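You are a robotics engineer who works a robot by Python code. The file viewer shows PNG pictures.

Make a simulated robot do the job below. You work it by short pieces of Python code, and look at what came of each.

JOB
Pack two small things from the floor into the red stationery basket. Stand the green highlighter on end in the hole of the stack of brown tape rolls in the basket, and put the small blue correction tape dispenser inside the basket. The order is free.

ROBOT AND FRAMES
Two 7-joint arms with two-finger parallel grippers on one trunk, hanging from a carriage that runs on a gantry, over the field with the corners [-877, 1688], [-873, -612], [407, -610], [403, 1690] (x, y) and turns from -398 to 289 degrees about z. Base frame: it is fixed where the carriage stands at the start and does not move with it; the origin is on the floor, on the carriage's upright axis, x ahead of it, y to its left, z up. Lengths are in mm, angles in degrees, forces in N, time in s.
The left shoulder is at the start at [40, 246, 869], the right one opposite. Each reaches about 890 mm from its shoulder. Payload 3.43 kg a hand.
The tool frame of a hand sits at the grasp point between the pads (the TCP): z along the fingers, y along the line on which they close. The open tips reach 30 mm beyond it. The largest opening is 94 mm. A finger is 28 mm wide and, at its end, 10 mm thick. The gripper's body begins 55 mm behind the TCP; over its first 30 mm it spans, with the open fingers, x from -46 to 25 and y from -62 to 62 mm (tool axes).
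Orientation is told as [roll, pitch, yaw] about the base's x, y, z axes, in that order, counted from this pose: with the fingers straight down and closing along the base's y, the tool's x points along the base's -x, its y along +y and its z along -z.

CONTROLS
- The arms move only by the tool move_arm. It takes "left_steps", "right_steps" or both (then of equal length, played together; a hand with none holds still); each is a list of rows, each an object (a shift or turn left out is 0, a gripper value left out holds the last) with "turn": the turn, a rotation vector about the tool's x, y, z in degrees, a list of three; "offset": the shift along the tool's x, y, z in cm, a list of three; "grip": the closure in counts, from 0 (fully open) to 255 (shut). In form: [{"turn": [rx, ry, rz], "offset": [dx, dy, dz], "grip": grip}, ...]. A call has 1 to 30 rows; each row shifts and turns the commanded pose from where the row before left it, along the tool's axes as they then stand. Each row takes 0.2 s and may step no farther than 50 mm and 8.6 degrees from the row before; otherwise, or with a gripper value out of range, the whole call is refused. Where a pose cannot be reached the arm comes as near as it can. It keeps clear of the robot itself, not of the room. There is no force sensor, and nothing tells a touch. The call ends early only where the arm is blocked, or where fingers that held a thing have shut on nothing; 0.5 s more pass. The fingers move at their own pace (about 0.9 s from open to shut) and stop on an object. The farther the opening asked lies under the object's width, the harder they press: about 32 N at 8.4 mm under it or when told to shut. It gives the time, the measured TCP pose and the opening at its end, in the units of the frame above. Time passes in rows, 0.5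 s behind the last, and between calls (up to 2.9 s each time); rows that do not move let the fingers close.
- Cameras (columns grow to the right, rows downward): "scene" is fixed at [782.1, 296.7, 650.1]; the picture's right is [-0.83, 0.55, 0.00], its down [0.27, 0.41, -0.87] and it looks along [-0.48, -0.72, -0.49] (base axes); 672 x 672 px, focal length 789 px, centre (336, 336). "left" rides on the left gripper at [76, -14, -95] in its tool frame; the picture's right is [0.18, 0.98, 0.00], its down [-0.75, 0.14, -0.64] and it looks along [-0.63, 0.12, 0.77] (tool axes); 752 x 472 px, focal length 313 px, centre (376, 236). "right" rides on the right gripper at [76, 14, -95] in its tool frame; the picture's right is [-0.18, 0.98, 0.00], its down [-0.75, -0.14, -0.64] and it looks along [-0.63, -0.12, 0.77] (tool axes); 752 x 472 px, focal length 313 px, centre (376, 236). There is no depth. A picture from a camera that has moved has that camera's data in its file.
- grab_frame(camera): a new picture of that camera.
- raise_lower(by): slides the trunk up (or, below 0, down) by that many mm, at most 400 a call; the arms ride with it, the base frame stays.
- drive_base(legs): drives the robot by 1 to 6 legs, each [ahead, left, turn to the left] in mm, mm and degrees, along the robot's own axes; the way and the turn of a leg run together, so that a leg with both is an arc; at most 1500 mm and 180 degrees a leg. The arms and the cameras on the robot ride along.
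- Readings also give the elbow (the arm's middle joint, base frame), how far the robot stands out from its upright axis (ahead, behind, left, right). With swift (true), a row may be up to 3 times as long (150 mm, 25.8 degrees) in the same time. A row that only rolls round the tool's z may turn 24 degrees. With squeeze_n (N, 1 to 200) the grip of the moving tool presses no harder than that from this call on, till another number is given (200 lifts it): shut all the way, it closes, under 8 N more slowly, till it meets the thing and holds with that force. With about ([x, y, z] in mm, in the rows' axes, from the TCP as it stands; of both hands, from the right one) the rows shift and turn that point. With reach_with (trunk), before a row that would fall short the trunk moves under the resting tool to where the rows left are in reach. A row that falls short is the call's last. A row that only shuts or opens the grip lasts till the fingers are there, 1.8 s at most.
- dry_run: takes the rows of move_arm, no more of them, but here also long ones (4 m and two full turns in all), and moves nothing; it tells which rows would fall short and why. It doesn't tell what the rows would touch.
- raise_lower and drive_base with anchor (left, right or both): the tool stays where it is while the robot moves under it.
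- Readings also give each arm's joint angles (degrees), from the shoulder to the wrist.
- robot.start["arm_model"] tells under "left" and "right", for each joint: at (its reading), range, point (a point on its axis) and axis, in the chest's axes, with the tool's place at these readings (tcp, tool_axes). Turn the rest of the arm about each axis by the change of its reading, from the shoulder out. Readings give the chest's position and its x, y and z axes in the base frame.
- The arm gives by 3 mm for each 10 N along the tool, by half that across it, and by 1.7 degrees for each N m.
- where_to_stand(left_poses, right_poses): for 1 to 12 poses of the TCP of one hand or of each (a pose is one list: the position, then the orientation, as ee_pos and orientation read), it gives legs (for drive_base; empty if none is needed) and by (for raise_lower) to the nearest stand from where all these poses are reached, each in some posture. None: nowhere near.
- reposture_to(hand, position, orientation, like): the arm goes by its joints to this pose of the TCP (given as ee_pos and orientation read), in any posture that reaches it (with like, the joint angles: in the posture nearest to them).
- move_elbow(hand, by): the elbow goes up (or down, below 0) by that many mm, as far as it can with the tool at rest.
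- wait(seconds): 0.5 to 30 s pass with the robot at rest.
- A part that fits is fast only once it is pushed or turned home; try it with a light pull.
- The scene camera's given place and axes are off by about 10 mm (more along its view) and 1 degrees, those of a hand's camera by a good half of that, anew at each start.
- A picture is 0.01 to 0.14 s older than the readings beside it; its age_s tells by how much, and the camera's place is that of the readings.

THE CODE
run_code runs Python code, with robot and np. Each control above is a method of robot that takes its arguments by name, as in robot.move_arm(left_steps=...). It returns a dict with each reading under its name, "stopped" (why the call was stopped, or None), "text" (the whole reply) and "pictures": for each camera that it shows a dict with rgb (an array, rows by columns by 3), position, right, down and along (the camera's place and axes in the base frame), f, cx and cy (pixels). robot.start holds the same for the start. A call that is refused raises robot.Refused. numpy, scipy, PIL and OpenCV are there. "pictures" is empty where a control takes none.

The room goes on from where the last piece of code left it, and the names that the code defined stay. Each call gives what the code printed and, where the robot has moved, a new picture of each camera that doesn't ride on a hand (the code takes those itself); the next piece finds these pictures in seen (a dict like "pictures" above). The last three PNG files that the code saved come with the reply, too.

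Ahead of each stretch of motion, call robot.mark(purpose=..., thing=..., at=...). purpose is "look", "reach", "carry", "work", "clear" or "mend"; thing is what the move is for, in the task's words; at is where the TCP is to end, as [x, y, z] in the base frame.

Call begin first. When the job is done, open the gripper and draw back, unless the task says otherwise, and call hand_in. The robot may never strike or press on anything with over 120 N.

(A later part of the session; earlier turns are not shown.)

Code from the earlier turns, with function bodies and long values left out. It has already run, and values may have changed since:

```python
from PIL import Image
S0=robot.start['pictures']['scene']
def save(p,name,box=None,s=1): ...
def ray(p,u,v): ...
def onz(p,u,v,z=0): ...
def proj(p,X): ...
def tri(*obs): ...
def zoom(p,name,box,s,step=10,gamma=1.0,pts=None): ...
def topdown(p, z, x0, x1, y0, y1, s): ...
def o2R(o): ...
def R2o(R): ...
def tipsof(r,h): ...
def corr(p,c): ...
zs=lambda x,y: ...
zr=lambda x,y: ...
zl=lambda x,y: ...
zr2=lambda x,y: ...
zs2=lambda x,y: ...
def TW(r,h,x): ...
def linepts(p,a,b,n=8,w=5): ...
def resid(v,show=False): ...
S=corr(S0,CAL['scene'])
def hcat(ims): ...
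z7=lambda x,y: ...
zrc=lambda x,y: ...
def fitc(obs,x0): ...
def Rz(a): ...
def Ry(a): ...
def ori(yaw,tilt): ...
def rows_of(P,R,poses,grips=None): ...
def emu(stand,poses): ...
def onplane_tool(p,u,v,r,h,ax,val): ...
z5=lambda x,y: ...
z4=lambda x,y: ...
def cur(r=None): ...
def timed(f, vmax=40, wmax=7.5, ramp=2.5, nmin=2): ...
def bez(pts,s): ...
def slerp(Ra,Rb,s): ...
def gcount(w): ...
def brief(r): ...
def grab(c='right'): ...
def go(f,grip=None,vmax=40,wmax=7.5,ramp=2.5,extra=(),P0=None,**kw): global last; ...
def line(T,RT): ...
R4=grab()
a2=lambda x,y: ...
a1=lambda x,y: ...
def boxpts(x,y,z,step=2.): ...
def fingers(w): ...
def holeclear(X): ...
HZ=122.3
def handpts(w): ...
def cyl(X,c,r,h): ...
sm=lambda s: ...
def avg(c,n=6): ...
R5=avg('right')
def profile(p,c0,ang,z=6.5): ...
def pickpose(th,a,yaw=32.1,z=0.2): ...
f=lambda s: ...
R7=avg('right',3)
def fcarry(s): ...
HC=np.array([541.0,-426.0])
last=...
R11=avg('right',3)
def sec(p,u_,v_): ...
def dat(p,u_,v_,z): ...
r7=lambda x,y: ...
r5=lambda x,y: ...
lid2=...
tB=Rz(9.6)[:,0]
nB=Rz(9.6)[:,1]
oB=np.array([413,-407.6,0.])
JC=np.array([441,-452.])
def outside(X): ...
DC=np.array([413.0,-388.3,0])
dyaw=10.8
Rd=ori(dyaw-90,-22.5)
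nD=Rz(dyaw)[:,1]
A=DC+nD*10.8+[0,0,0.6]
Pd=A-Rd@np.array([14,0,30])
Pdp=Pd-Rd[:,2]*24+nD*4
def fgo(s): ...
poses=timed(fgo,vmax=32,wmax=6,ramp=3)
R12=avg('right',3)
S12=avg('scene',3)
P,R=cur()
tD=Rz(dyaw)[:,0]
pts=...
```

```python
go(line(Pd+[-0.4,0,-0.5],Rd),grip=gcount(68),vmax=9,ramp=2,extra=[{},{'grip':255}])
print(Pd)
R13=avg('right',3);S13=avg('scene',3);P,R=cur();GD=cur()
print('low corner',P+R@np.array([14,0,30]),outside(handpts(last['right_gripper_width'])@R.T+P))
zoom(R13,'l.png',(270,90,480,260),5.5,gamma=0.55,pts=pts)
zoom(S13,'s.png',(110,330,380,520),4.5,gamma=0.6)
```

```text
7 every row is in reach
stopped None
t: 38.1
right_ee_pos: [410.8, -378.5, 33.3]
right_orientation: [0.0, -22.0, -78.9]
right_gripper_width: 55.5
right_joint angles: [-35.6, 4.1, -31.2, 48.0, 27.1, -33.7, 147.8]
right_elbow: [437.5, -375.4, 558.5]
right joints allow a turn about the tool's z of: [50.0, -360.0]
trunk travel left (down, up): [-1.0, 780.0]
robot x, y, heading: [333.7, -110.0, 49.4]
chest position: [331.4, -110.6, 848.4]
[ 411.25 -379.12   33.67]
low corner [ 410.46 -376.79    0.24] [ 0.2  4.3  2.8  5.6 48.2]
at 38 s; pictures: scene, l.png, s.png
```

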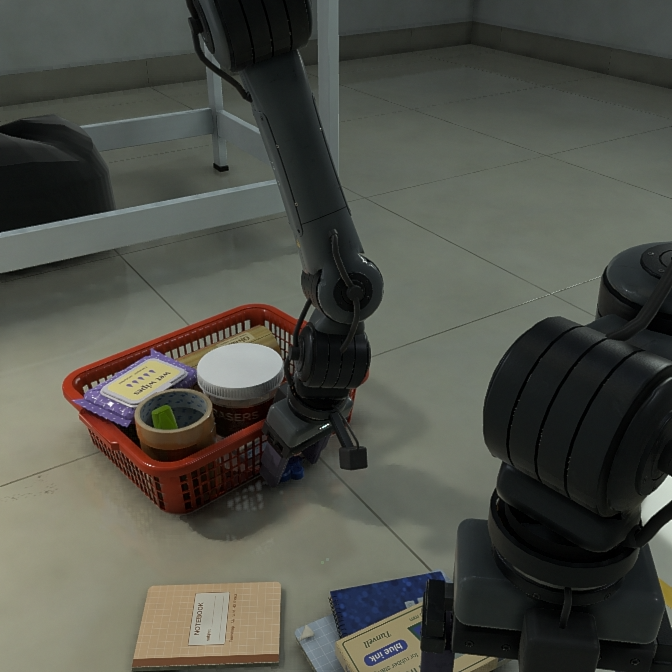

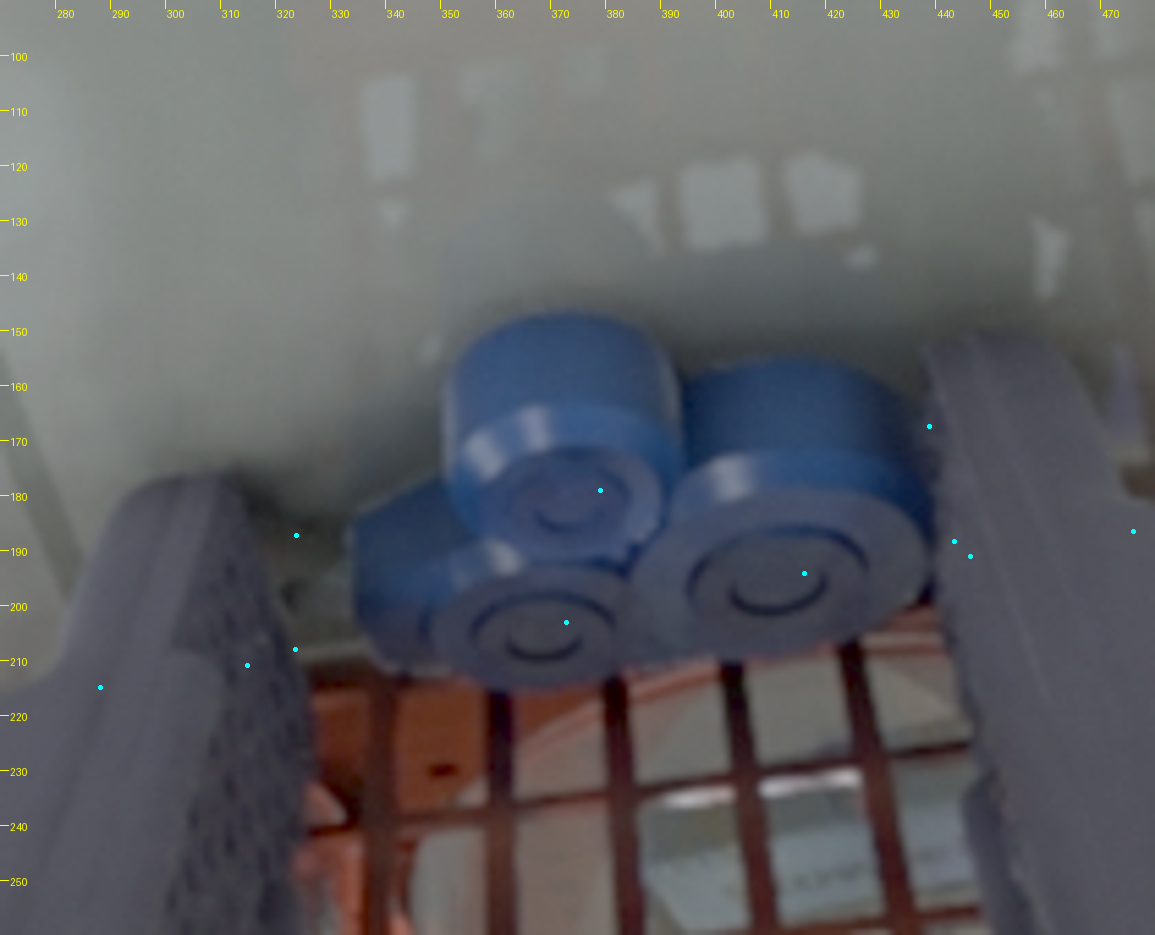

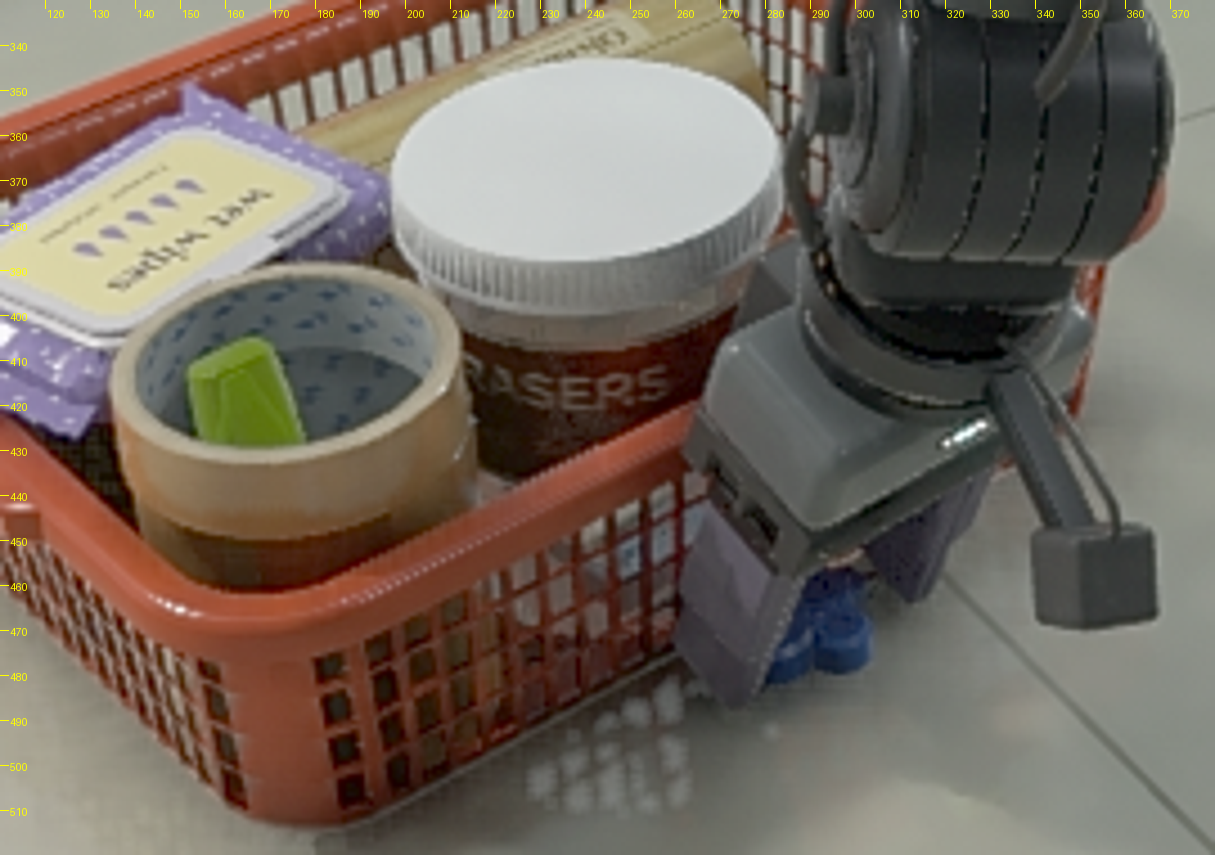

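```python
robot.mark(purpose='carry',thing='blue correction tape dispenser',at=[340.,-472.,70.])
P,R=cur()
go(line(P-R[:,2]*32+nD*8,R),vmax=10,ramp=3)
R14=avg('right',3);S14=avg('scene',3)
zoom(R14,'l.png',(270,90,480,260),5.5,gamma=0.55)
zoom(S14,'s.png',(220,380,380,520),6,gamma=0.6)
```

```text
6 every row is in reach
stopped None
t: 39.6
right_ee_pos: [407.7, -360.7, 64.2]
right_orientation: [-0.1, -22.1, -78.9]
right_gripper_width: 55.5
right_joint angles: [-40.5, 5.7, -32.4, 60.1, 31.9, -40.0, 143.2]
right_elbow: [428.1, -402.3, 574.2]
right joints allow a turn about the tool's z of: [50.0, -360.0]
trunk travel left (down, up): [-1.0, 780.0]
robot x, y, heading: [333.7, -109.9, 49.4]
chest position: [331.5, -110.9, 848.4]
at 40 s; pictures: scene, l.png, s.png
```

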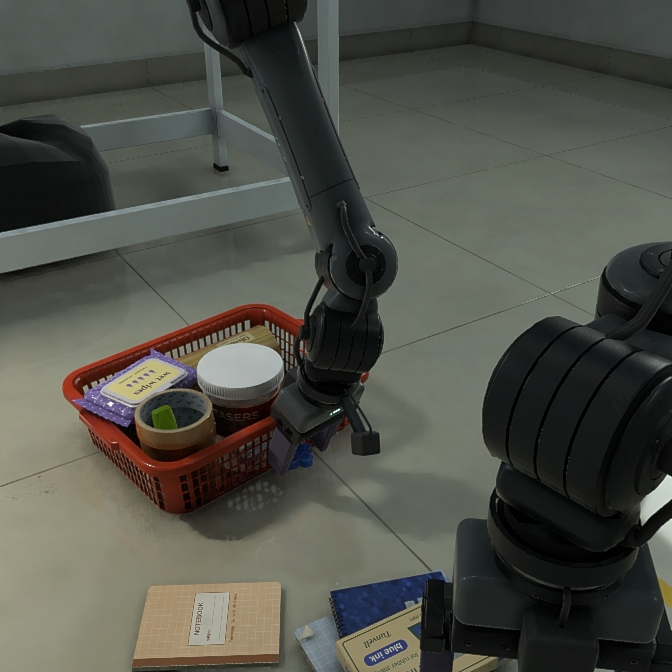

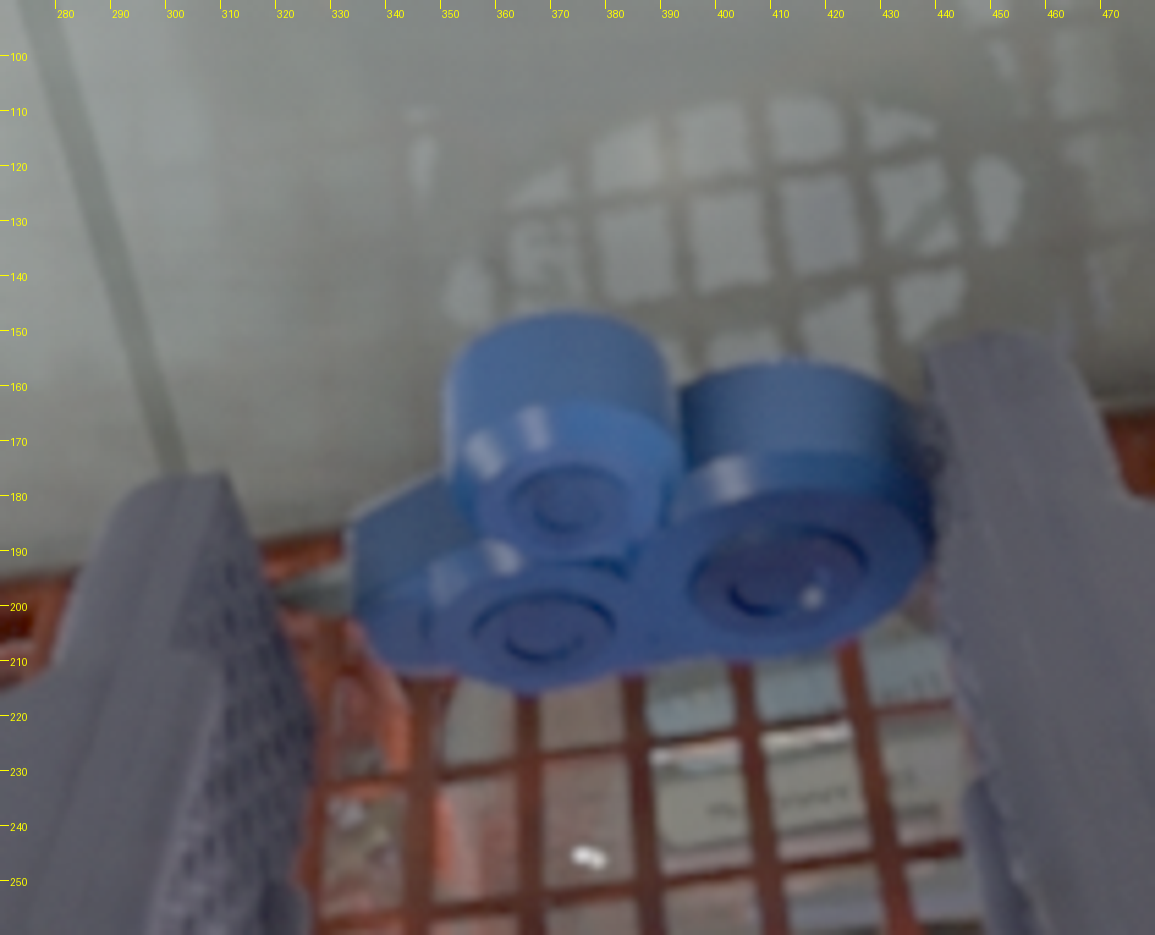

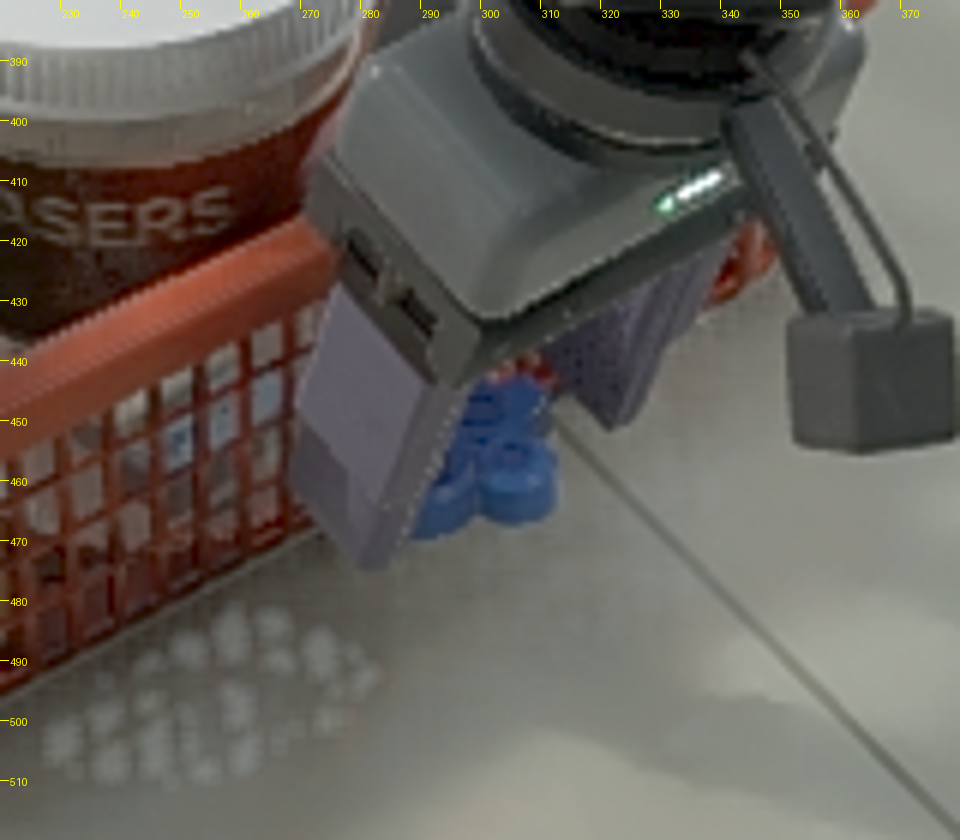

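```python
def rr_sdf(X):
    t=(X-oB)@tB;d=(X-oB)@nB
    c=np.array([(-140.5+183)/2,(7-238)/2]);hw=np.array([(183+140.5)/2,(7+238)/2]);r=22
    q=np.abs(np.stack([t,d],1)-c)-(hw-r)
    return np.linalg.norm(np.maximum(q,0),axis=1)+np.minimum(q.max(1),0)-r,t,d
def allclear(X):
    s,t,d=rr_sdf(X);z=X[:,2]
    rim=np.hypot(np.maximum(np.maximum(-s,s-np.where((t<-140)&(d<-60),26,16)),0),np.maximum(np.maximum(z-91,76-z),0)).min()
    wall=np.hypot(np.abs(s-(2-0.1*(90-np.minimum(z,90)))),np.maximum(z-90,0)).min()
    ink=np.linalg.norm(np.stack([np.maximum(-76-t,0),np.maximum(d+116,0),np.maximum(z-86,0)],1),axis=1).min()
    return np.round([rim,wall,cyl(X,JC,52.5,136),ink],1)
Pg,Rg=GD
dpts=(boxpts((-27,27),(-13,25),(0,12.5))@np.stack([tD,nD,[0,0,1]])+DC-tD*1-Pg)@Rg
dcT=Rg.T@(DC-tD-Pg)
hp=np.concatenate([handpts(64),dpts])[::3]
for yaw in(-79,-60,-45,-30,-15,0,10):
    R=ori(yaw,-22)
    best=max((allclear(hp@R.T+np.array([x,y,36])-R@dcT).min(),x,y) for x in range(325,366,4) for y in range(-494,-456,4))
    print(yaw,best,allclear(hp@R.T+np.array([best[1],best[2],36])-R@dcT))
```

```text
-79 (np.float64(5.4), 337, -486) [ 5.9  5.4  5.4 38.1]
-60 (np.float64(3.9), 341, -470) [ 3.9  5.9  4.6 51.3]
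-45 (np.float64(4.1), 349, -494) [ 5.2  7.2  4.1 21.8]
-30 (np.float64(6.7), 349, -490) [ 7.2  9.2  6.7 15.8]
-15 (np.float64(11.5), 349, -482) [11.9 14.1 15.2 11.5]
0 (np.float64(12.7), 345, -478) [12.7 13.9 29.8 13.2]
10 (np.float64(14.7), 353, -474) [15.2 14.7 24.9 14.7]
at 40 s; pictures: none, as the robot has not moved
```

```python
Rq=ori(-10,-22);Pq=np.array([347,-479,36.5])-Rq@dcT
P,R=cur();T=Pq+[-1,0,16]
def fc(s): return bez([P,P+[-8,35,80],[365,-335,200],[325,-480,215],T+[-6,0,85],T],s),Rz(68.9*sm(np.clip((s-0.03)/0.8,0,1)))@slerp(R,ori(-78.9,-22),s)
poses=timed(fc,vmax=26,wmax=7.5,ramp=3)
hp=np.concatenate([handpts(56),dpts])
cl=np.array([allclear(hp@b.T+a) for a,b in poses])
for (a,b),c in zip(poses,cl): print(a.round(0),c)
robot.mark(purpose='carry',thing='blue correction tape dispenser',at=[float(x) for x in Pq])
if cl.min()>10:
    go(fc,vmax=26,wmax=7.5,ramp=3)
    print(T)
    R15=avg('right',3);S15=avg('scene',3)
    save(R15,'r.png',None,1.7)
    zoom(S15,'s.png',(220,260,420,460),5,gamma=0.6)
```

```text
[ 407. -357.   72.] [  9.2  20.4  23.7 141.3]
[ 404. -352.   88.] [ 11.5  24.6  29.7 147.1]
[ 398. -347.  113.] [ 12.2  26.2  36.5 151.2]
[ 389. -349.  137.] [ 16.8  28.6  39.  149.8]
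[ 380. -357.  155.] [ 30.6  35.3  36.6 144.2]
[ 372. -369.  167.] [ 42.9  44.1  32.3 136.5]
[ 364. -382.  176.] [ 51.6  52.6  28.6 127.8]
[ 357. -397.  182.] [ 57.3  58.3  27.1 118.3]
[ 350. -413.  184.] [ 60.   61.   26.6 107.5]
[ 344. -429.  184.] [59.3 60.3 26.  95.2]
[ 338. -447.  178.] [53.5 54.7 25.  79.8]
[ 334. -465.  161.] [39.9 41.6 25.8 57. ]
[ 333. -474.  137.] [26.5 28.8 25.7 35.1]
[ 334. -476.  112.] [21.6 23.8 24.1 18.3]
[ 336. -477.   94.] [16.7 18.9 22.9 17.5]
[ 336. -477.   86.] [15.7 17.8 22.3 17.4]
at 40 s; pictures: none, as the robot has not moved
```

```python
go(fc,vmax=26,wmax=7.5,ramp=3)
print(T)
R15=avg('right',3);S15=avg('scene',3)
zoom(R15,'r.png',(0,0,752,472),1.7,step=50,gamma=0.7)
zoom(S15,'s.png',(220,260,420,460),5,gamma=0.6)
```

```text
16 every row is in reach
stopped None
t: 43.5
right_ee_pos: [338.5, -476.3, 84.7]
right_orientation: [-0.3, -22.2, -9.9]
right_gripper_width: 48.9
right_joint angles: [-32.7, 0.8, -112.7, 10.2, 40.0, -41.3, 159.9]
right_elbow: [399.9, -370.4, 566.7]
right joints allow a turn about the tool's z of: [10.0, -340.0]
trunk travel left (down, up): [-1.0, 780.0]
robot x, y, heading: [333.8, -109.9, 49.4]
chest position: [331.8, -110.7, 848.6]
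[ 336.24 -476.54   85.8 ]
at 44 s; pictures: scene, r.png, s.png
```

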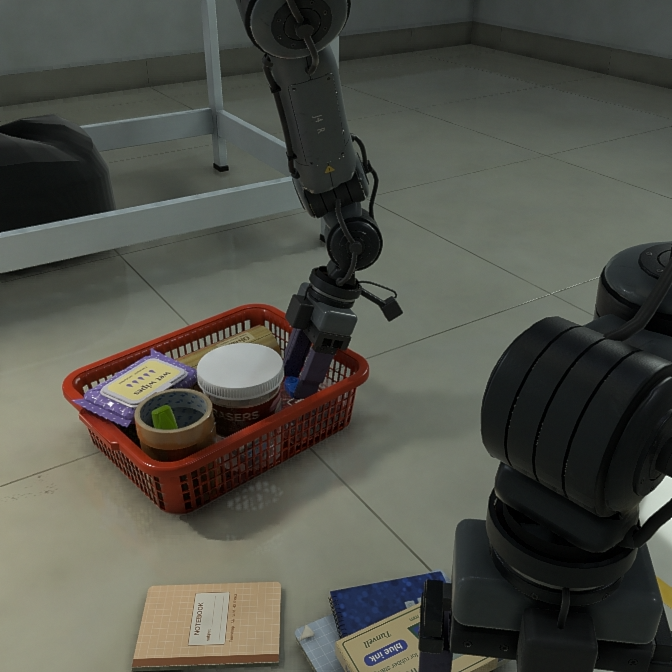

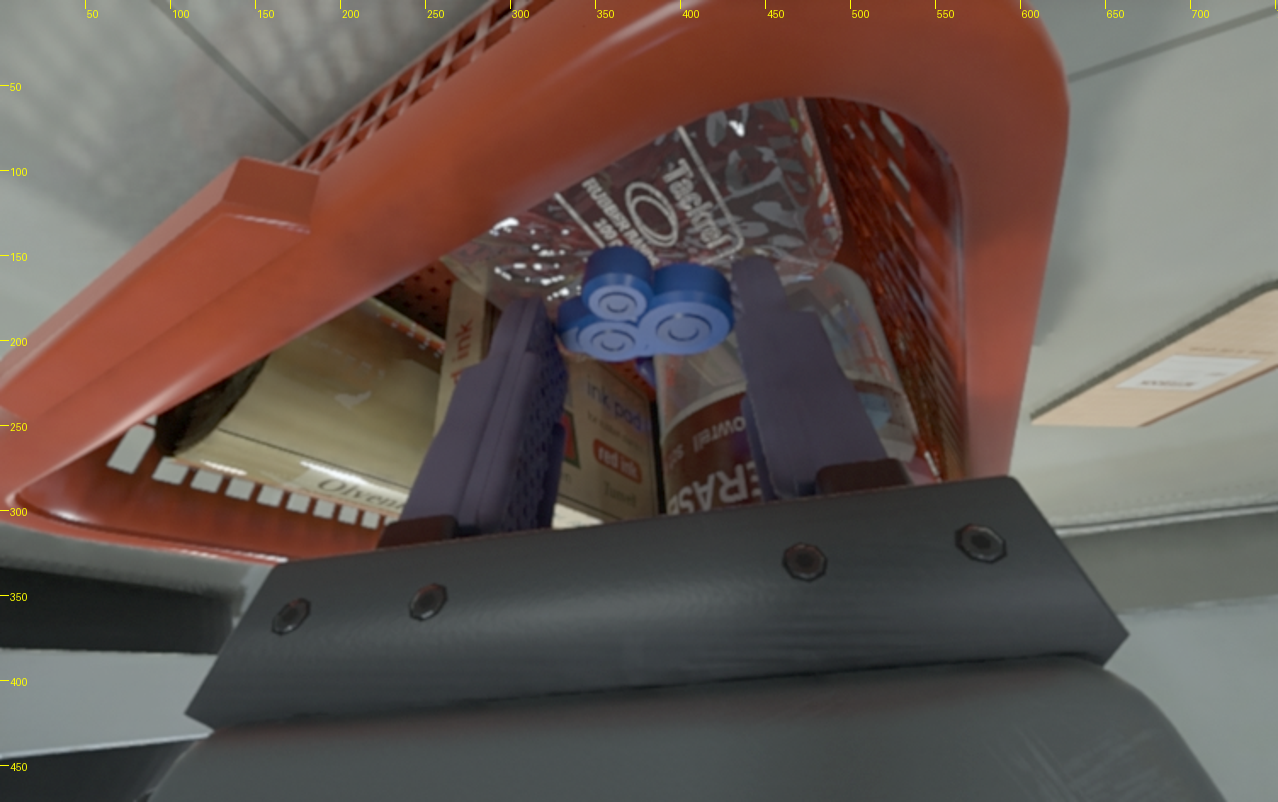

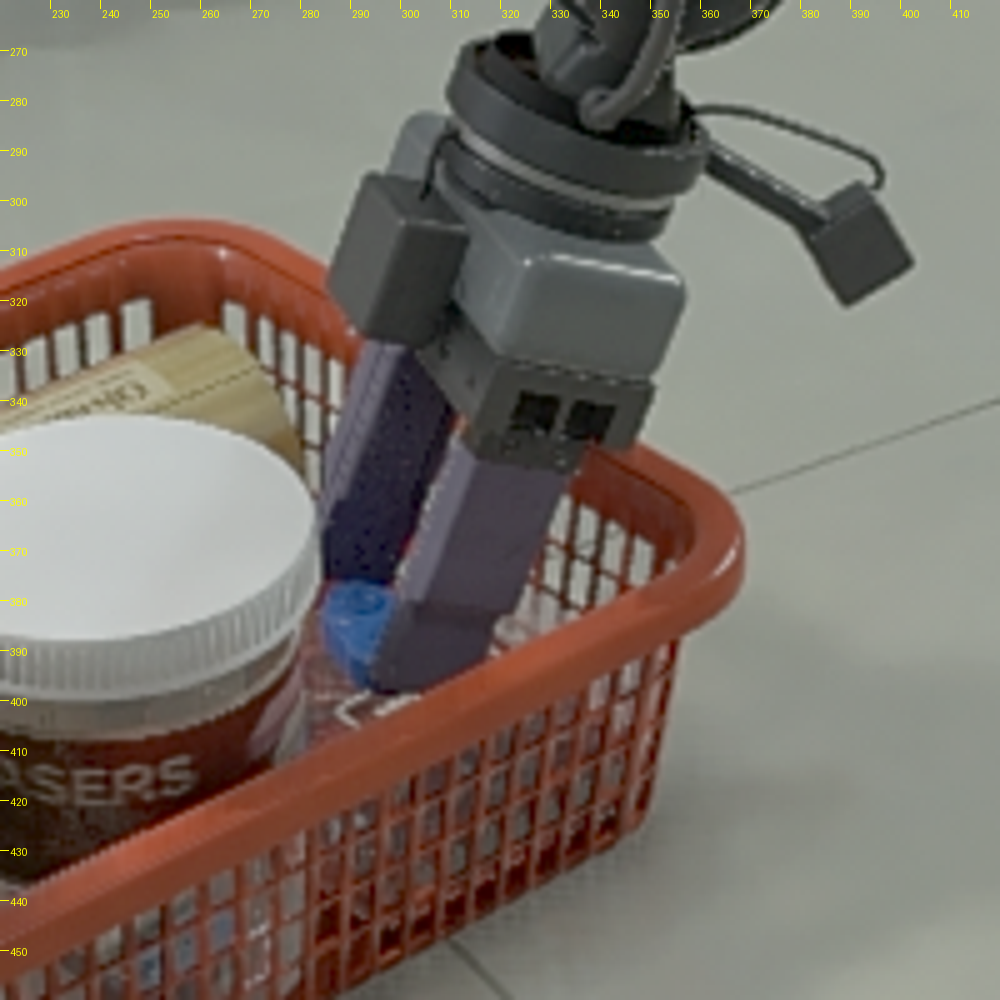

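```python
print(tri((R15,745/1.7,246/1.7),zrc(885,400),r5(856,292)))
P,R=cur()
go(line([P[0],P[1],72.0],R),vmax=7,ramp=2)
if last['right_ee_pos'][2]<76:
    robot.mark(purpose='clear',thing='blue correction tape dispenser',at=[315.,-450.,230.])
    last=robot.move_arm(right_steps=[{'grip':gcount(68)}]);brief(last)
R16=avg('right',3);S16=avg('scene',3)
zoom(R16,'r.png',(200,40,560,300),3.4,step=50,gamma=0.7)
zoom(S16,'s.png',(220,260,420,460),5,gamma=0.6)
```

```text
(array([ 357. , -447. ,   32.5]), [2.1, 0.2, 2.1])
3 right hand would fall short: row 2 (row 2: joint 7 at its end (1 is at the shoulder); short by 3.0 mm and 0.0 degrees; another posture of the arm reaches the last pose; with reach_with the robot looks for a place from which the rows are in reach)
at 44 s; pictures: scene, r.png, s.png
```

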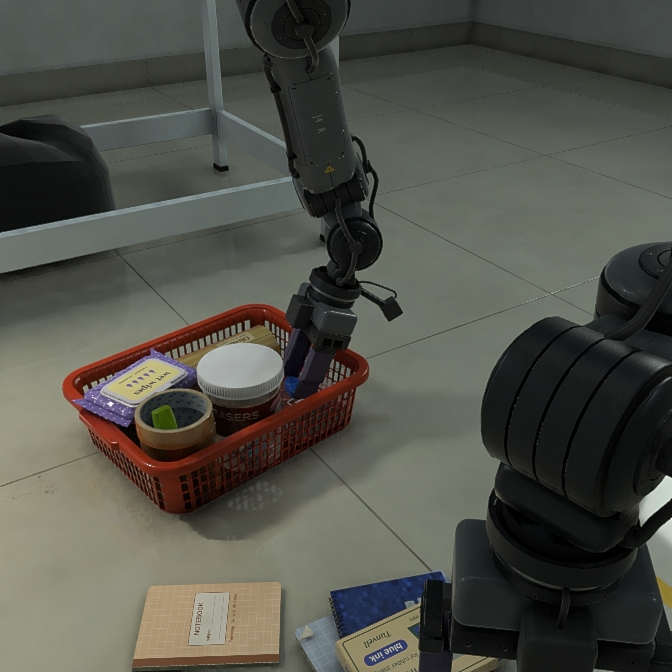

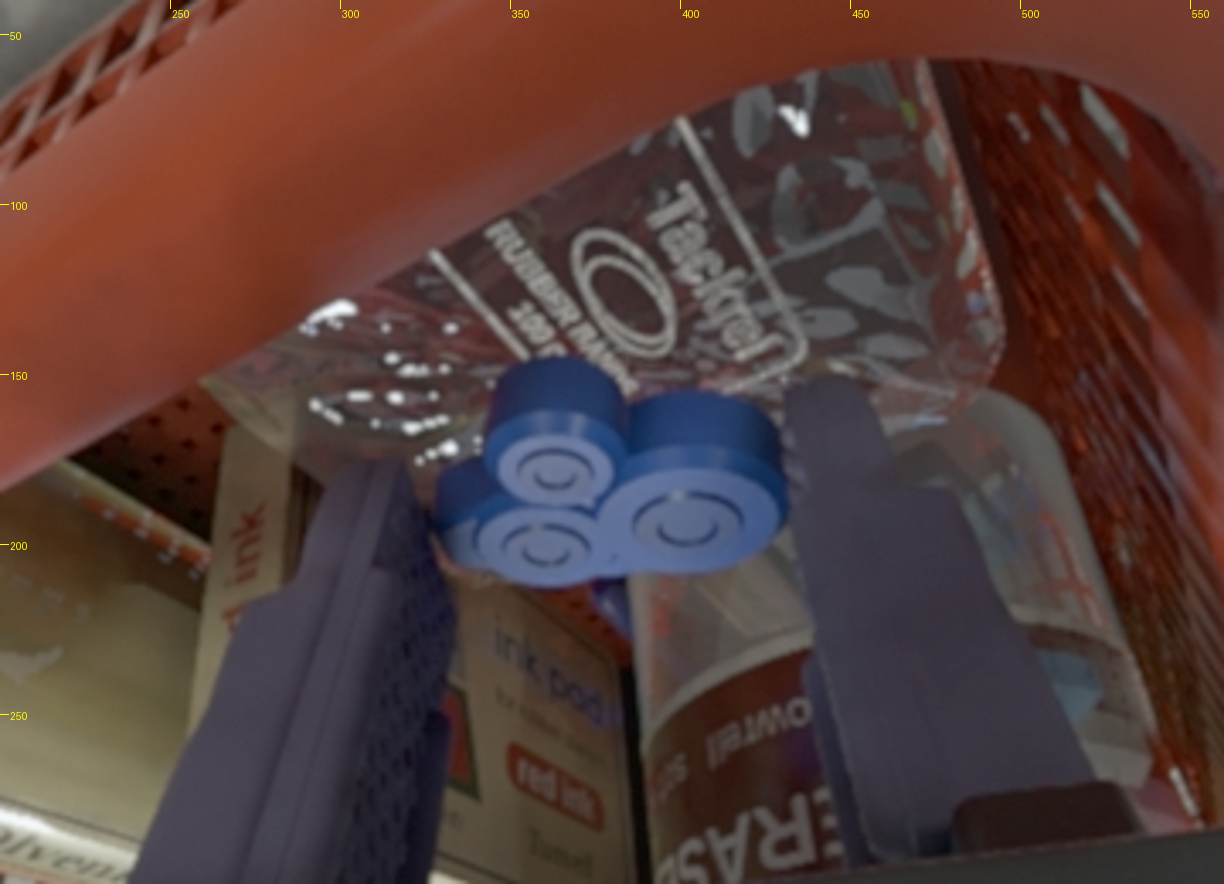

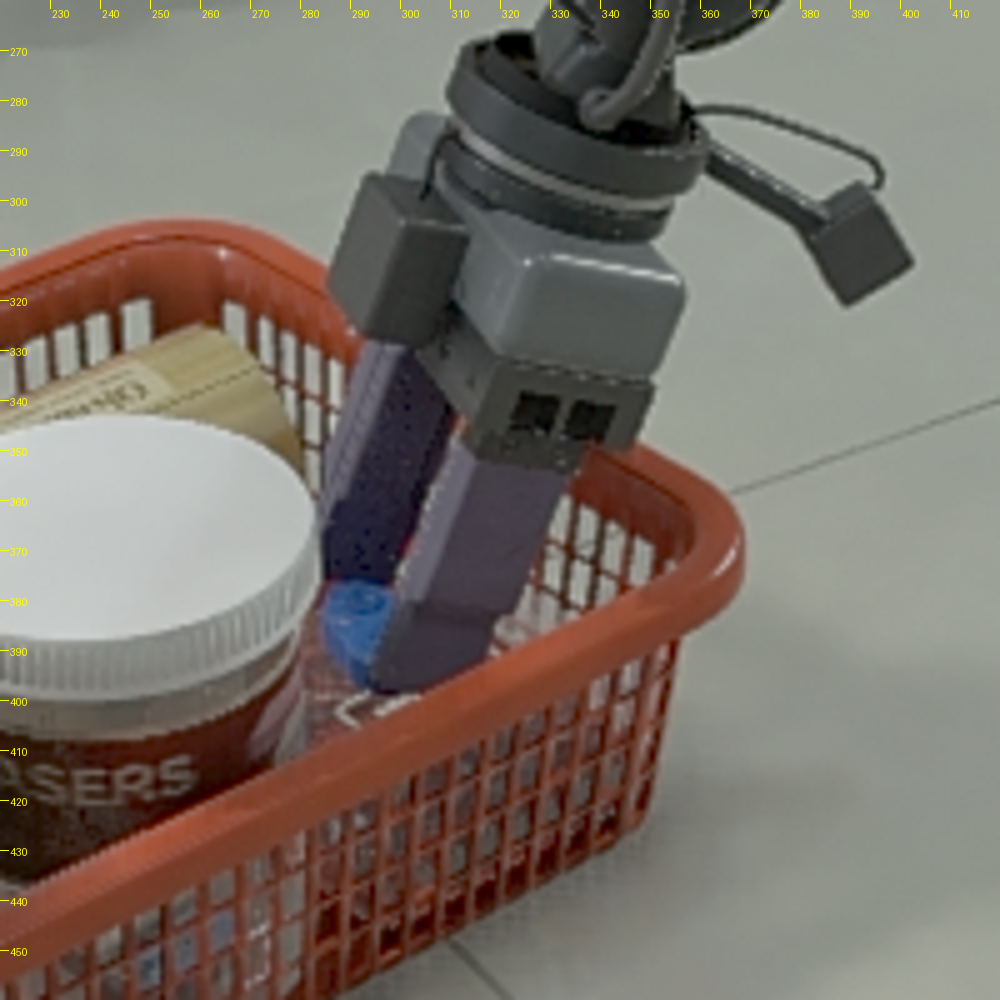

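```python
P,R=cur();dnow=P+R@dcT;print(dnow)
hp=np.concatenate([handpts(68),dpts])
for yaw,tl in[(-10,-20),(-10,-18),(-10,-16),(-6,-19),(-6,-17)]:
    R2_=ori(yaw,tl);T=np.array([dnow[0]+1,dnow[1]+3,38.5])-R2_@dcT
    ps=timed(line(T,R2_),7,3,2)
    print(yaw,tl,T,allclear(hp@R2_.T+T),robot.dry_run(right_steps=rows_of(P,R,ps))['text'])
```

```text
[ 348.34 -478.94   51.44]
-10 -20 [ 340.74 -473.68   72.13] [ 6.6  8.7 19.1 14.1] every row is in reach
-10 -18 [ 341.9  -473.89   72.42] [ 7.3  9.4 18.7 13.7] every row is in reach
-10 -16 [ 343.07 -474.1    72.67] [ 8.1 10.  17.1 12.7] every row is in reach
-6 -19 [ 341.19 -474.35   72.28] [ 8.   9.9 21.4 12.2] every row is in reach
-6 -17 [ 342.36 -474.48   72.55] [ 8.6 10.2 19.6 11.5] every row is in reach
at 44 s; pictures: scene
```

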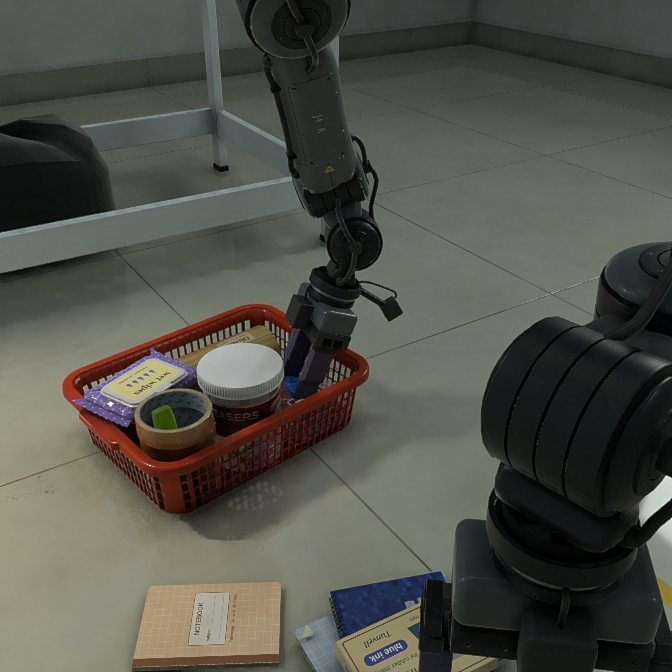

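```python
R2_=ori(-8,-18);T=np.array([dnow[0],dnow[1]+1.5,37.5])-R2_@dcT
robot.mark(purpose='carry',thing='blue correction tape dispenser',at=[float(x) for x in T])
go(line(T,R2_),vmax=7,wmax=3,ramp=2)
if last['right_ee_pos'][2]<76:
    robot.mark(purpose='clear',thing='blue correction tape dispenser',at=[315.,-450.,230.])
    last=robot.move_arm(right_steps=[{'grip':gcount(67)}]);brief(last)
R16=avg('right',3);S16=avg('scene',3)
zoom(R16,'r.png',(200,40,560,300),3.4,step=50,gamma=0.7)
zoom(S16,'s.png',(220,260,420,460),5,gamma=0.6)
```

```text
3 every row is in reach
stopped None
t: 44.6
right_ee_pos: [338.4, -474.1, 70.8]
right_orientation: [0.2, -18.0, -8.3]
right_gripper_width: 48.9
right_joint angles: [-30.1, 2.8, -120.0, 12.5, 34.4, -40.9, 166.7]
right_elbow: [418.3, -372.1, 561.5]
right joints allow a turn about the tool's z of: [0.0, -360.0]
trunk travel left (down, up): [-1.0, 780.0]
robot x, y, heading: [333.7, -109.9, 49.4]
chest position: [331.4, -110.9, 848.5]
stopped None
t: 45.3
right_ee_pos: [338.6, -474.1, 70.6]
right_orientation: [0.2, -18.0, -8.3]
right_gripper_width: 66.8
right_joint angles: [-30.1, 2.8, -120.0, 12.5, 34.3, -40.9, 166.8]
right_elbow: [418.3, -372.1, 561.5]
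right joints allow a turn about the tool's z of: [0.0, -360.0]
trunk travel left (down, up): [-1.0, 780.0]
robot x, y, heading: [333.7, -109.9, 49.4]
chest position: [331.5, -111.0, 848.5]
at 45 s; pictures: scene, r.png, s.png
```

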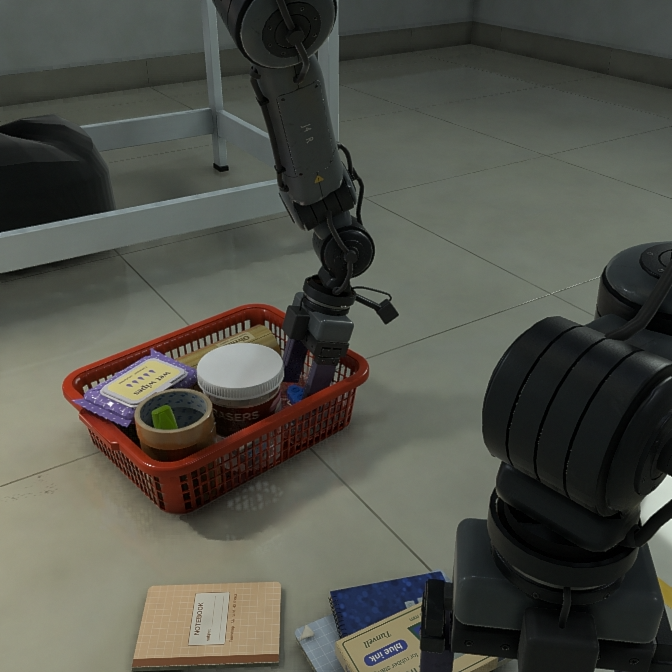

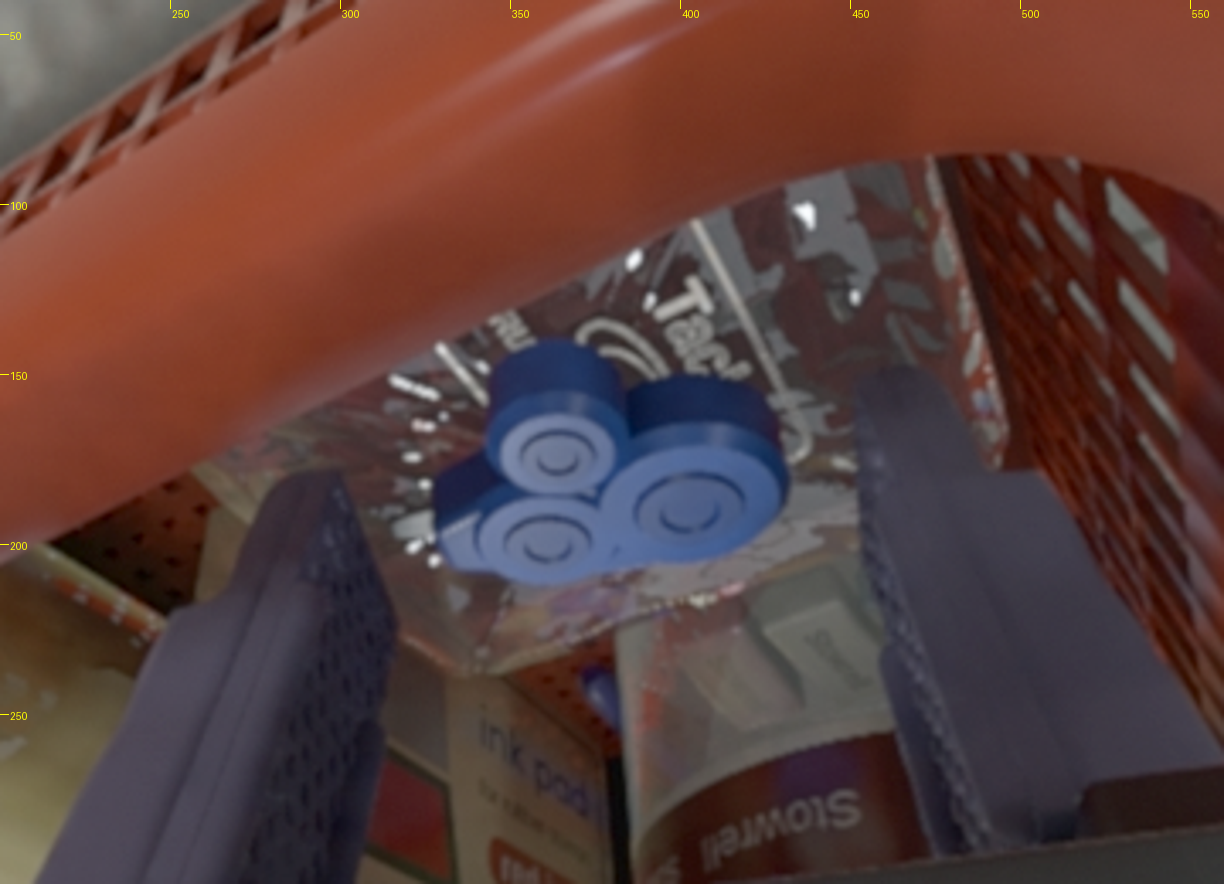

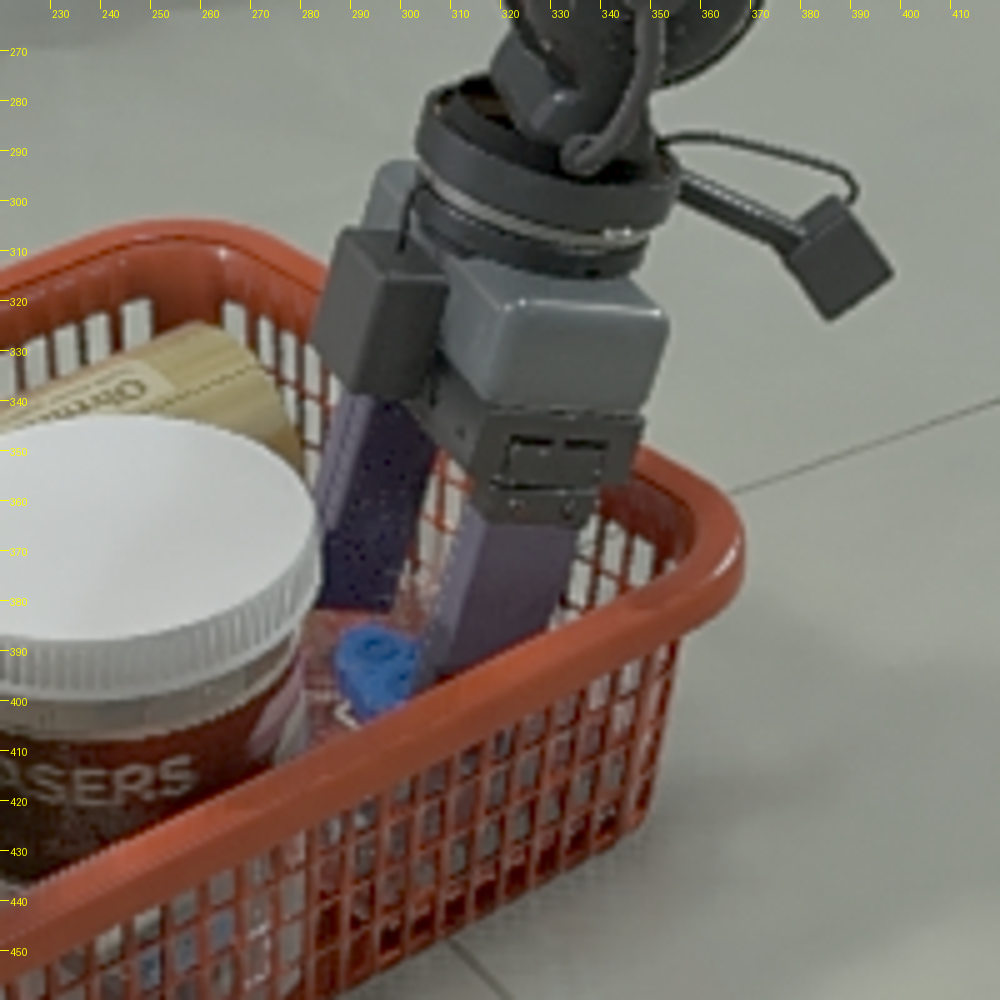

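```python
P,R=cur();T=np.array([330,-465,260.]);RT=ori(-8,-6)
robot.mark(purpose='clear',thing='blue correction tape dispenser',at=[float(x) for x in T])
fr=lambda s:(bez([P,P+[-6,-3,100],T],s),slerp(R,RT,s*s))
poses=timed(fr,36,5,3)
cl=np.array([allclear(handpts(67 if a[2]<165 else 94)@b.T+a) for a,b in poses]);print(cl.min(0))
if cl.min()>5: go(fr,grip=lambda i,n,p:gcount(67) if p[0][2]<165 else 0,vmax=36,wmax=5,ramp=3)
R17=avg('right',3);S17=avg('scene',4)
zoom(R17,'r.png',(80,0,560,340),2.6,step=50,gamma=0.7)
save(S17,'s.png',(40,280,400,540),3)
df=np.abs(S17['rgb'].astype(int)-S0['rgb'].astype(int)).max(2)
Image.fromarray(np.clip(df*3,0,255).astype(np.uint8)).crop((40,280,540,672)).resize((1000,784)).save('l.png')
```

```text
[ 8.7 10.8 23.7 14.9]
8 every row is in reach
stopped None
t: 47.5
right_ee_pos: [330.2, -464.5, 260.8]
right_orientation: [-0.1, -5.9, -7.9]
right_gripper_width: 93.8
right_joint angles: [-36.7, 38.8, -105.7, 88.8, 71.9, -40.4, 107.7]
right_elbow: [574.4, -494.1, 624.8]
right joints allow a turn about the tool's z of: [70.0, -290.0]
trunk travel left (down, up): [-1.0, 780.0]
robot x, y, heading: [333.7, -109.9, 49.4]
chest position: [331.5, -110.9, 848.0]
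at 48 s; pictures: scene, r.png, s.png, l.png
```

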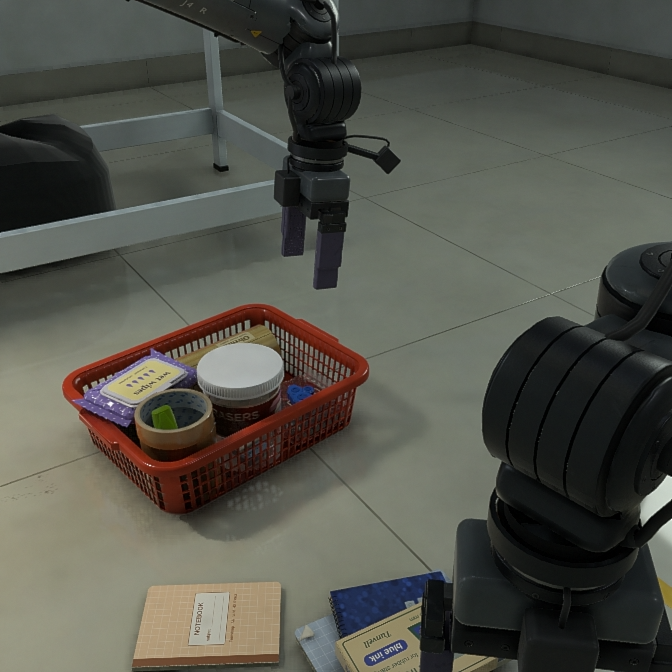

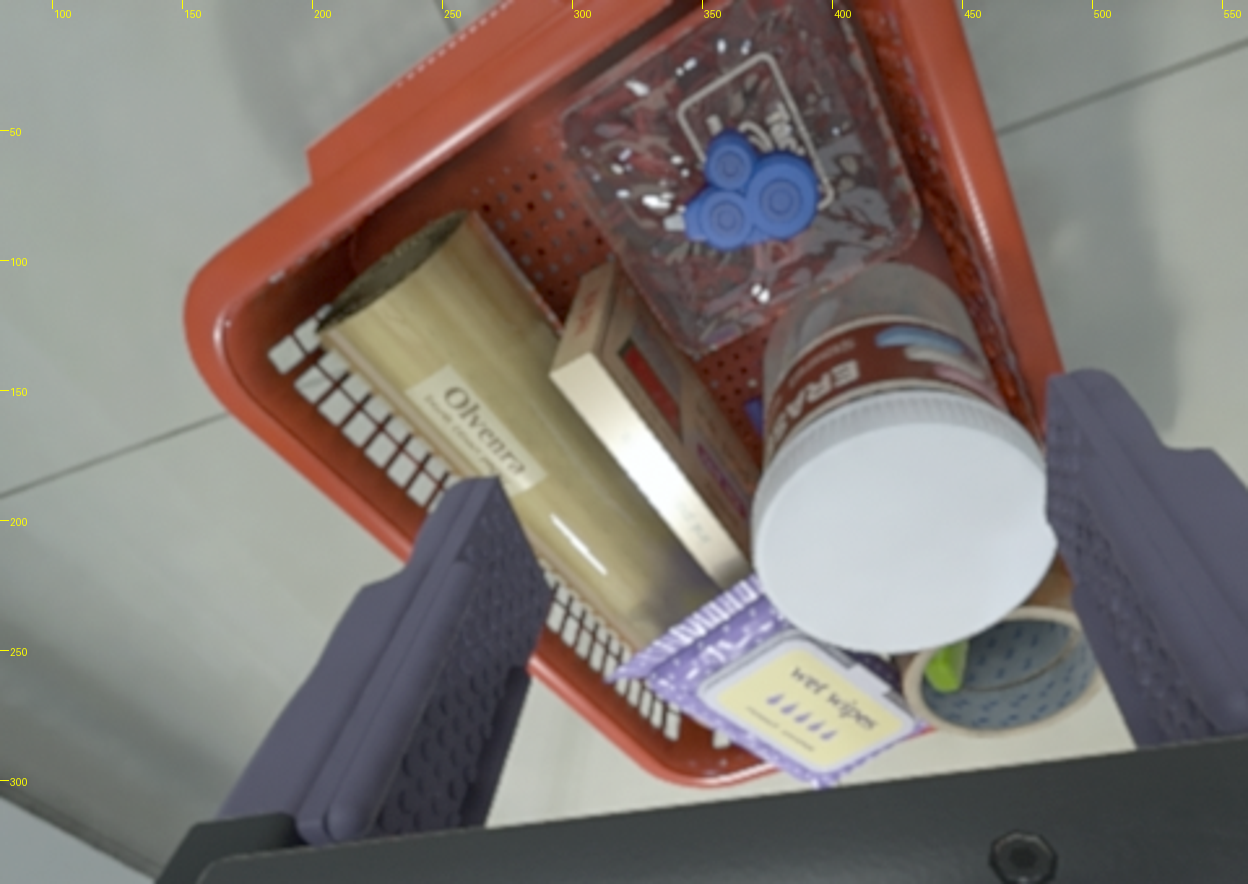

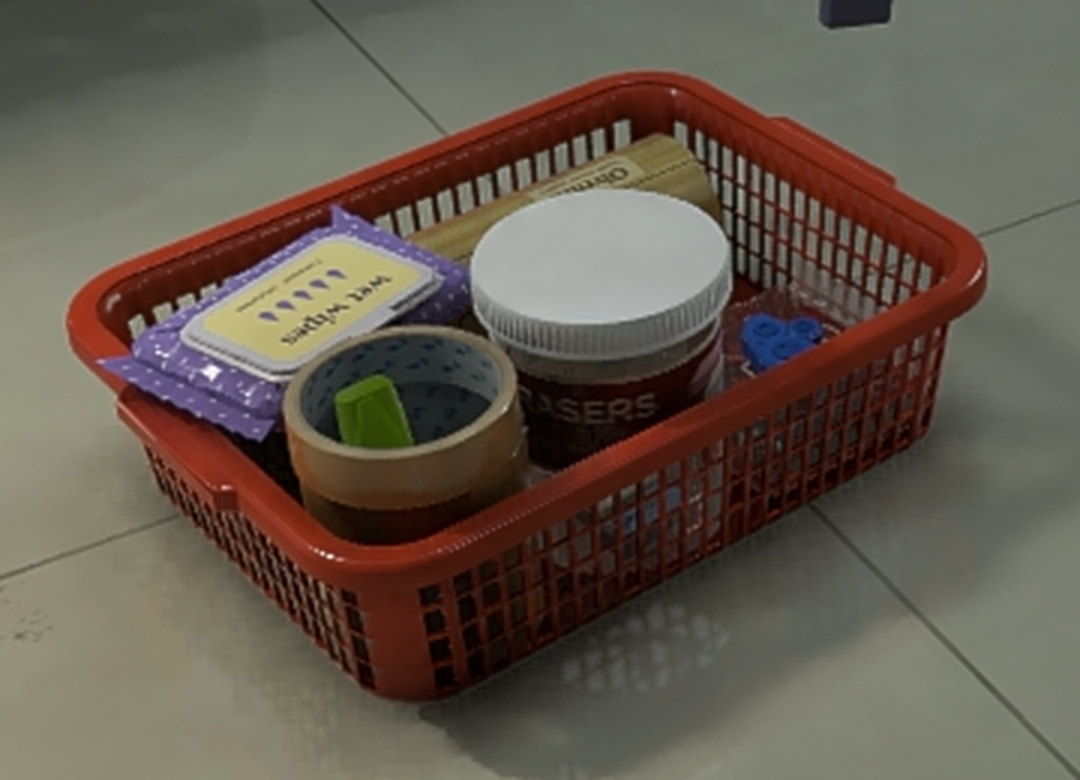

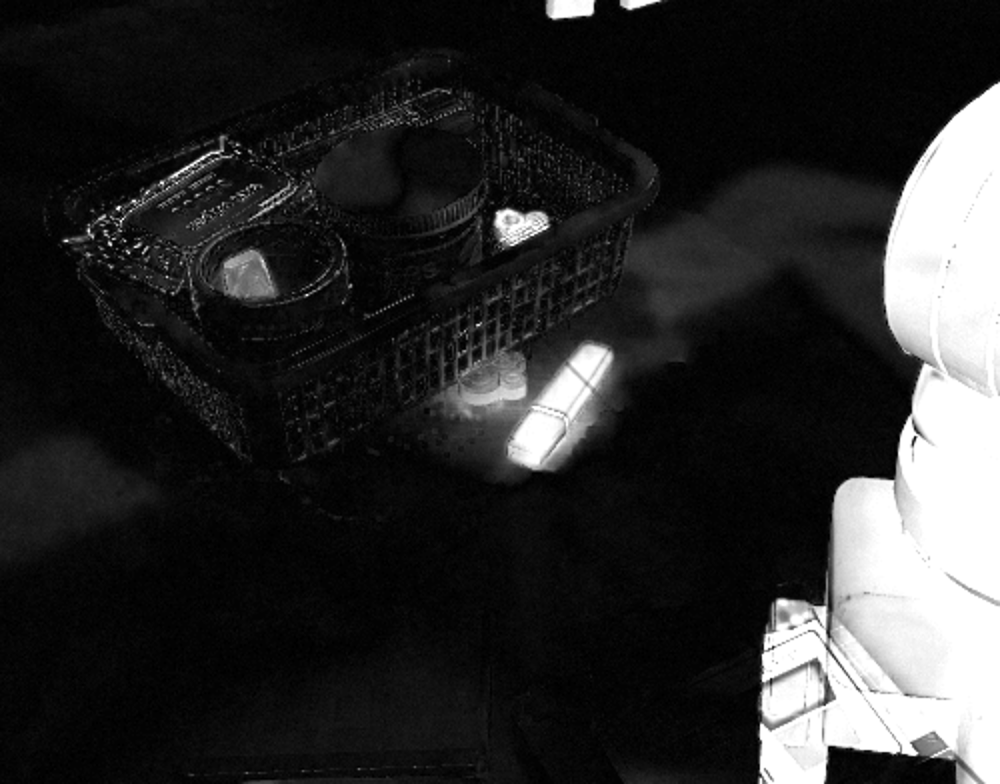

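```python
c,e=tri((S17,40+363/3,280+386/3),(R17,80+942/2.6,680/2.6),(R11,210+640/3.6,20+758/3.6));print('cap top',c,e)
print('lean if the foot is where it was let down',np.degrees(np.arcsin(np.linalg.norm(c[:2]-[542.4,-424.3])/108)))
print('dispenser',tri((S17,40+805/3,280+328/3),(R17,80+730/2.6,163/2.6)))
hcat([Image.fromarray(p['rgb']).crop((130,380,220,445)).resize((540,390),Image.BICUBIC) for p in(S12,S17)]).save('s.png')
```

```text
cap top [ 546.7 -455.4  108.7] [0.6, 0.3, 0.9]
lean if the foot is where it was let down 16.900012581303837
dispenser (array([ 330.3, -478. ,   44.3]), [0.1, 0.1])
at 48 s; pictures: s.png
```

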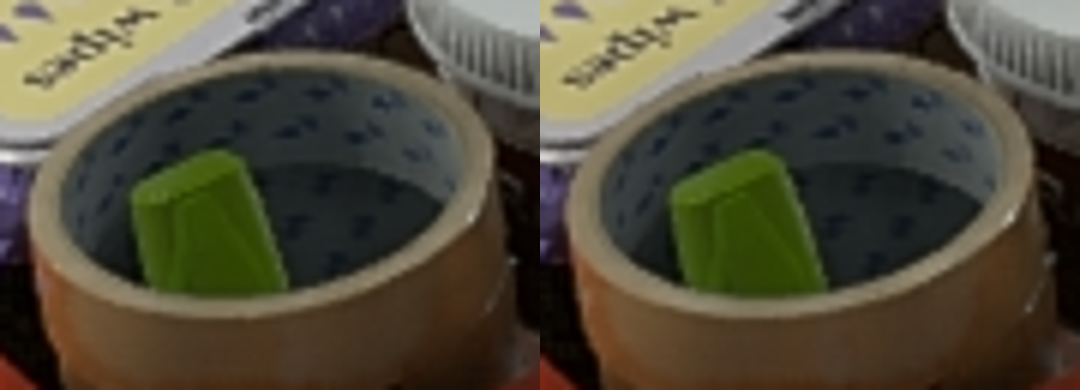

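Request:
hand_in()

```text
Handed in.
```

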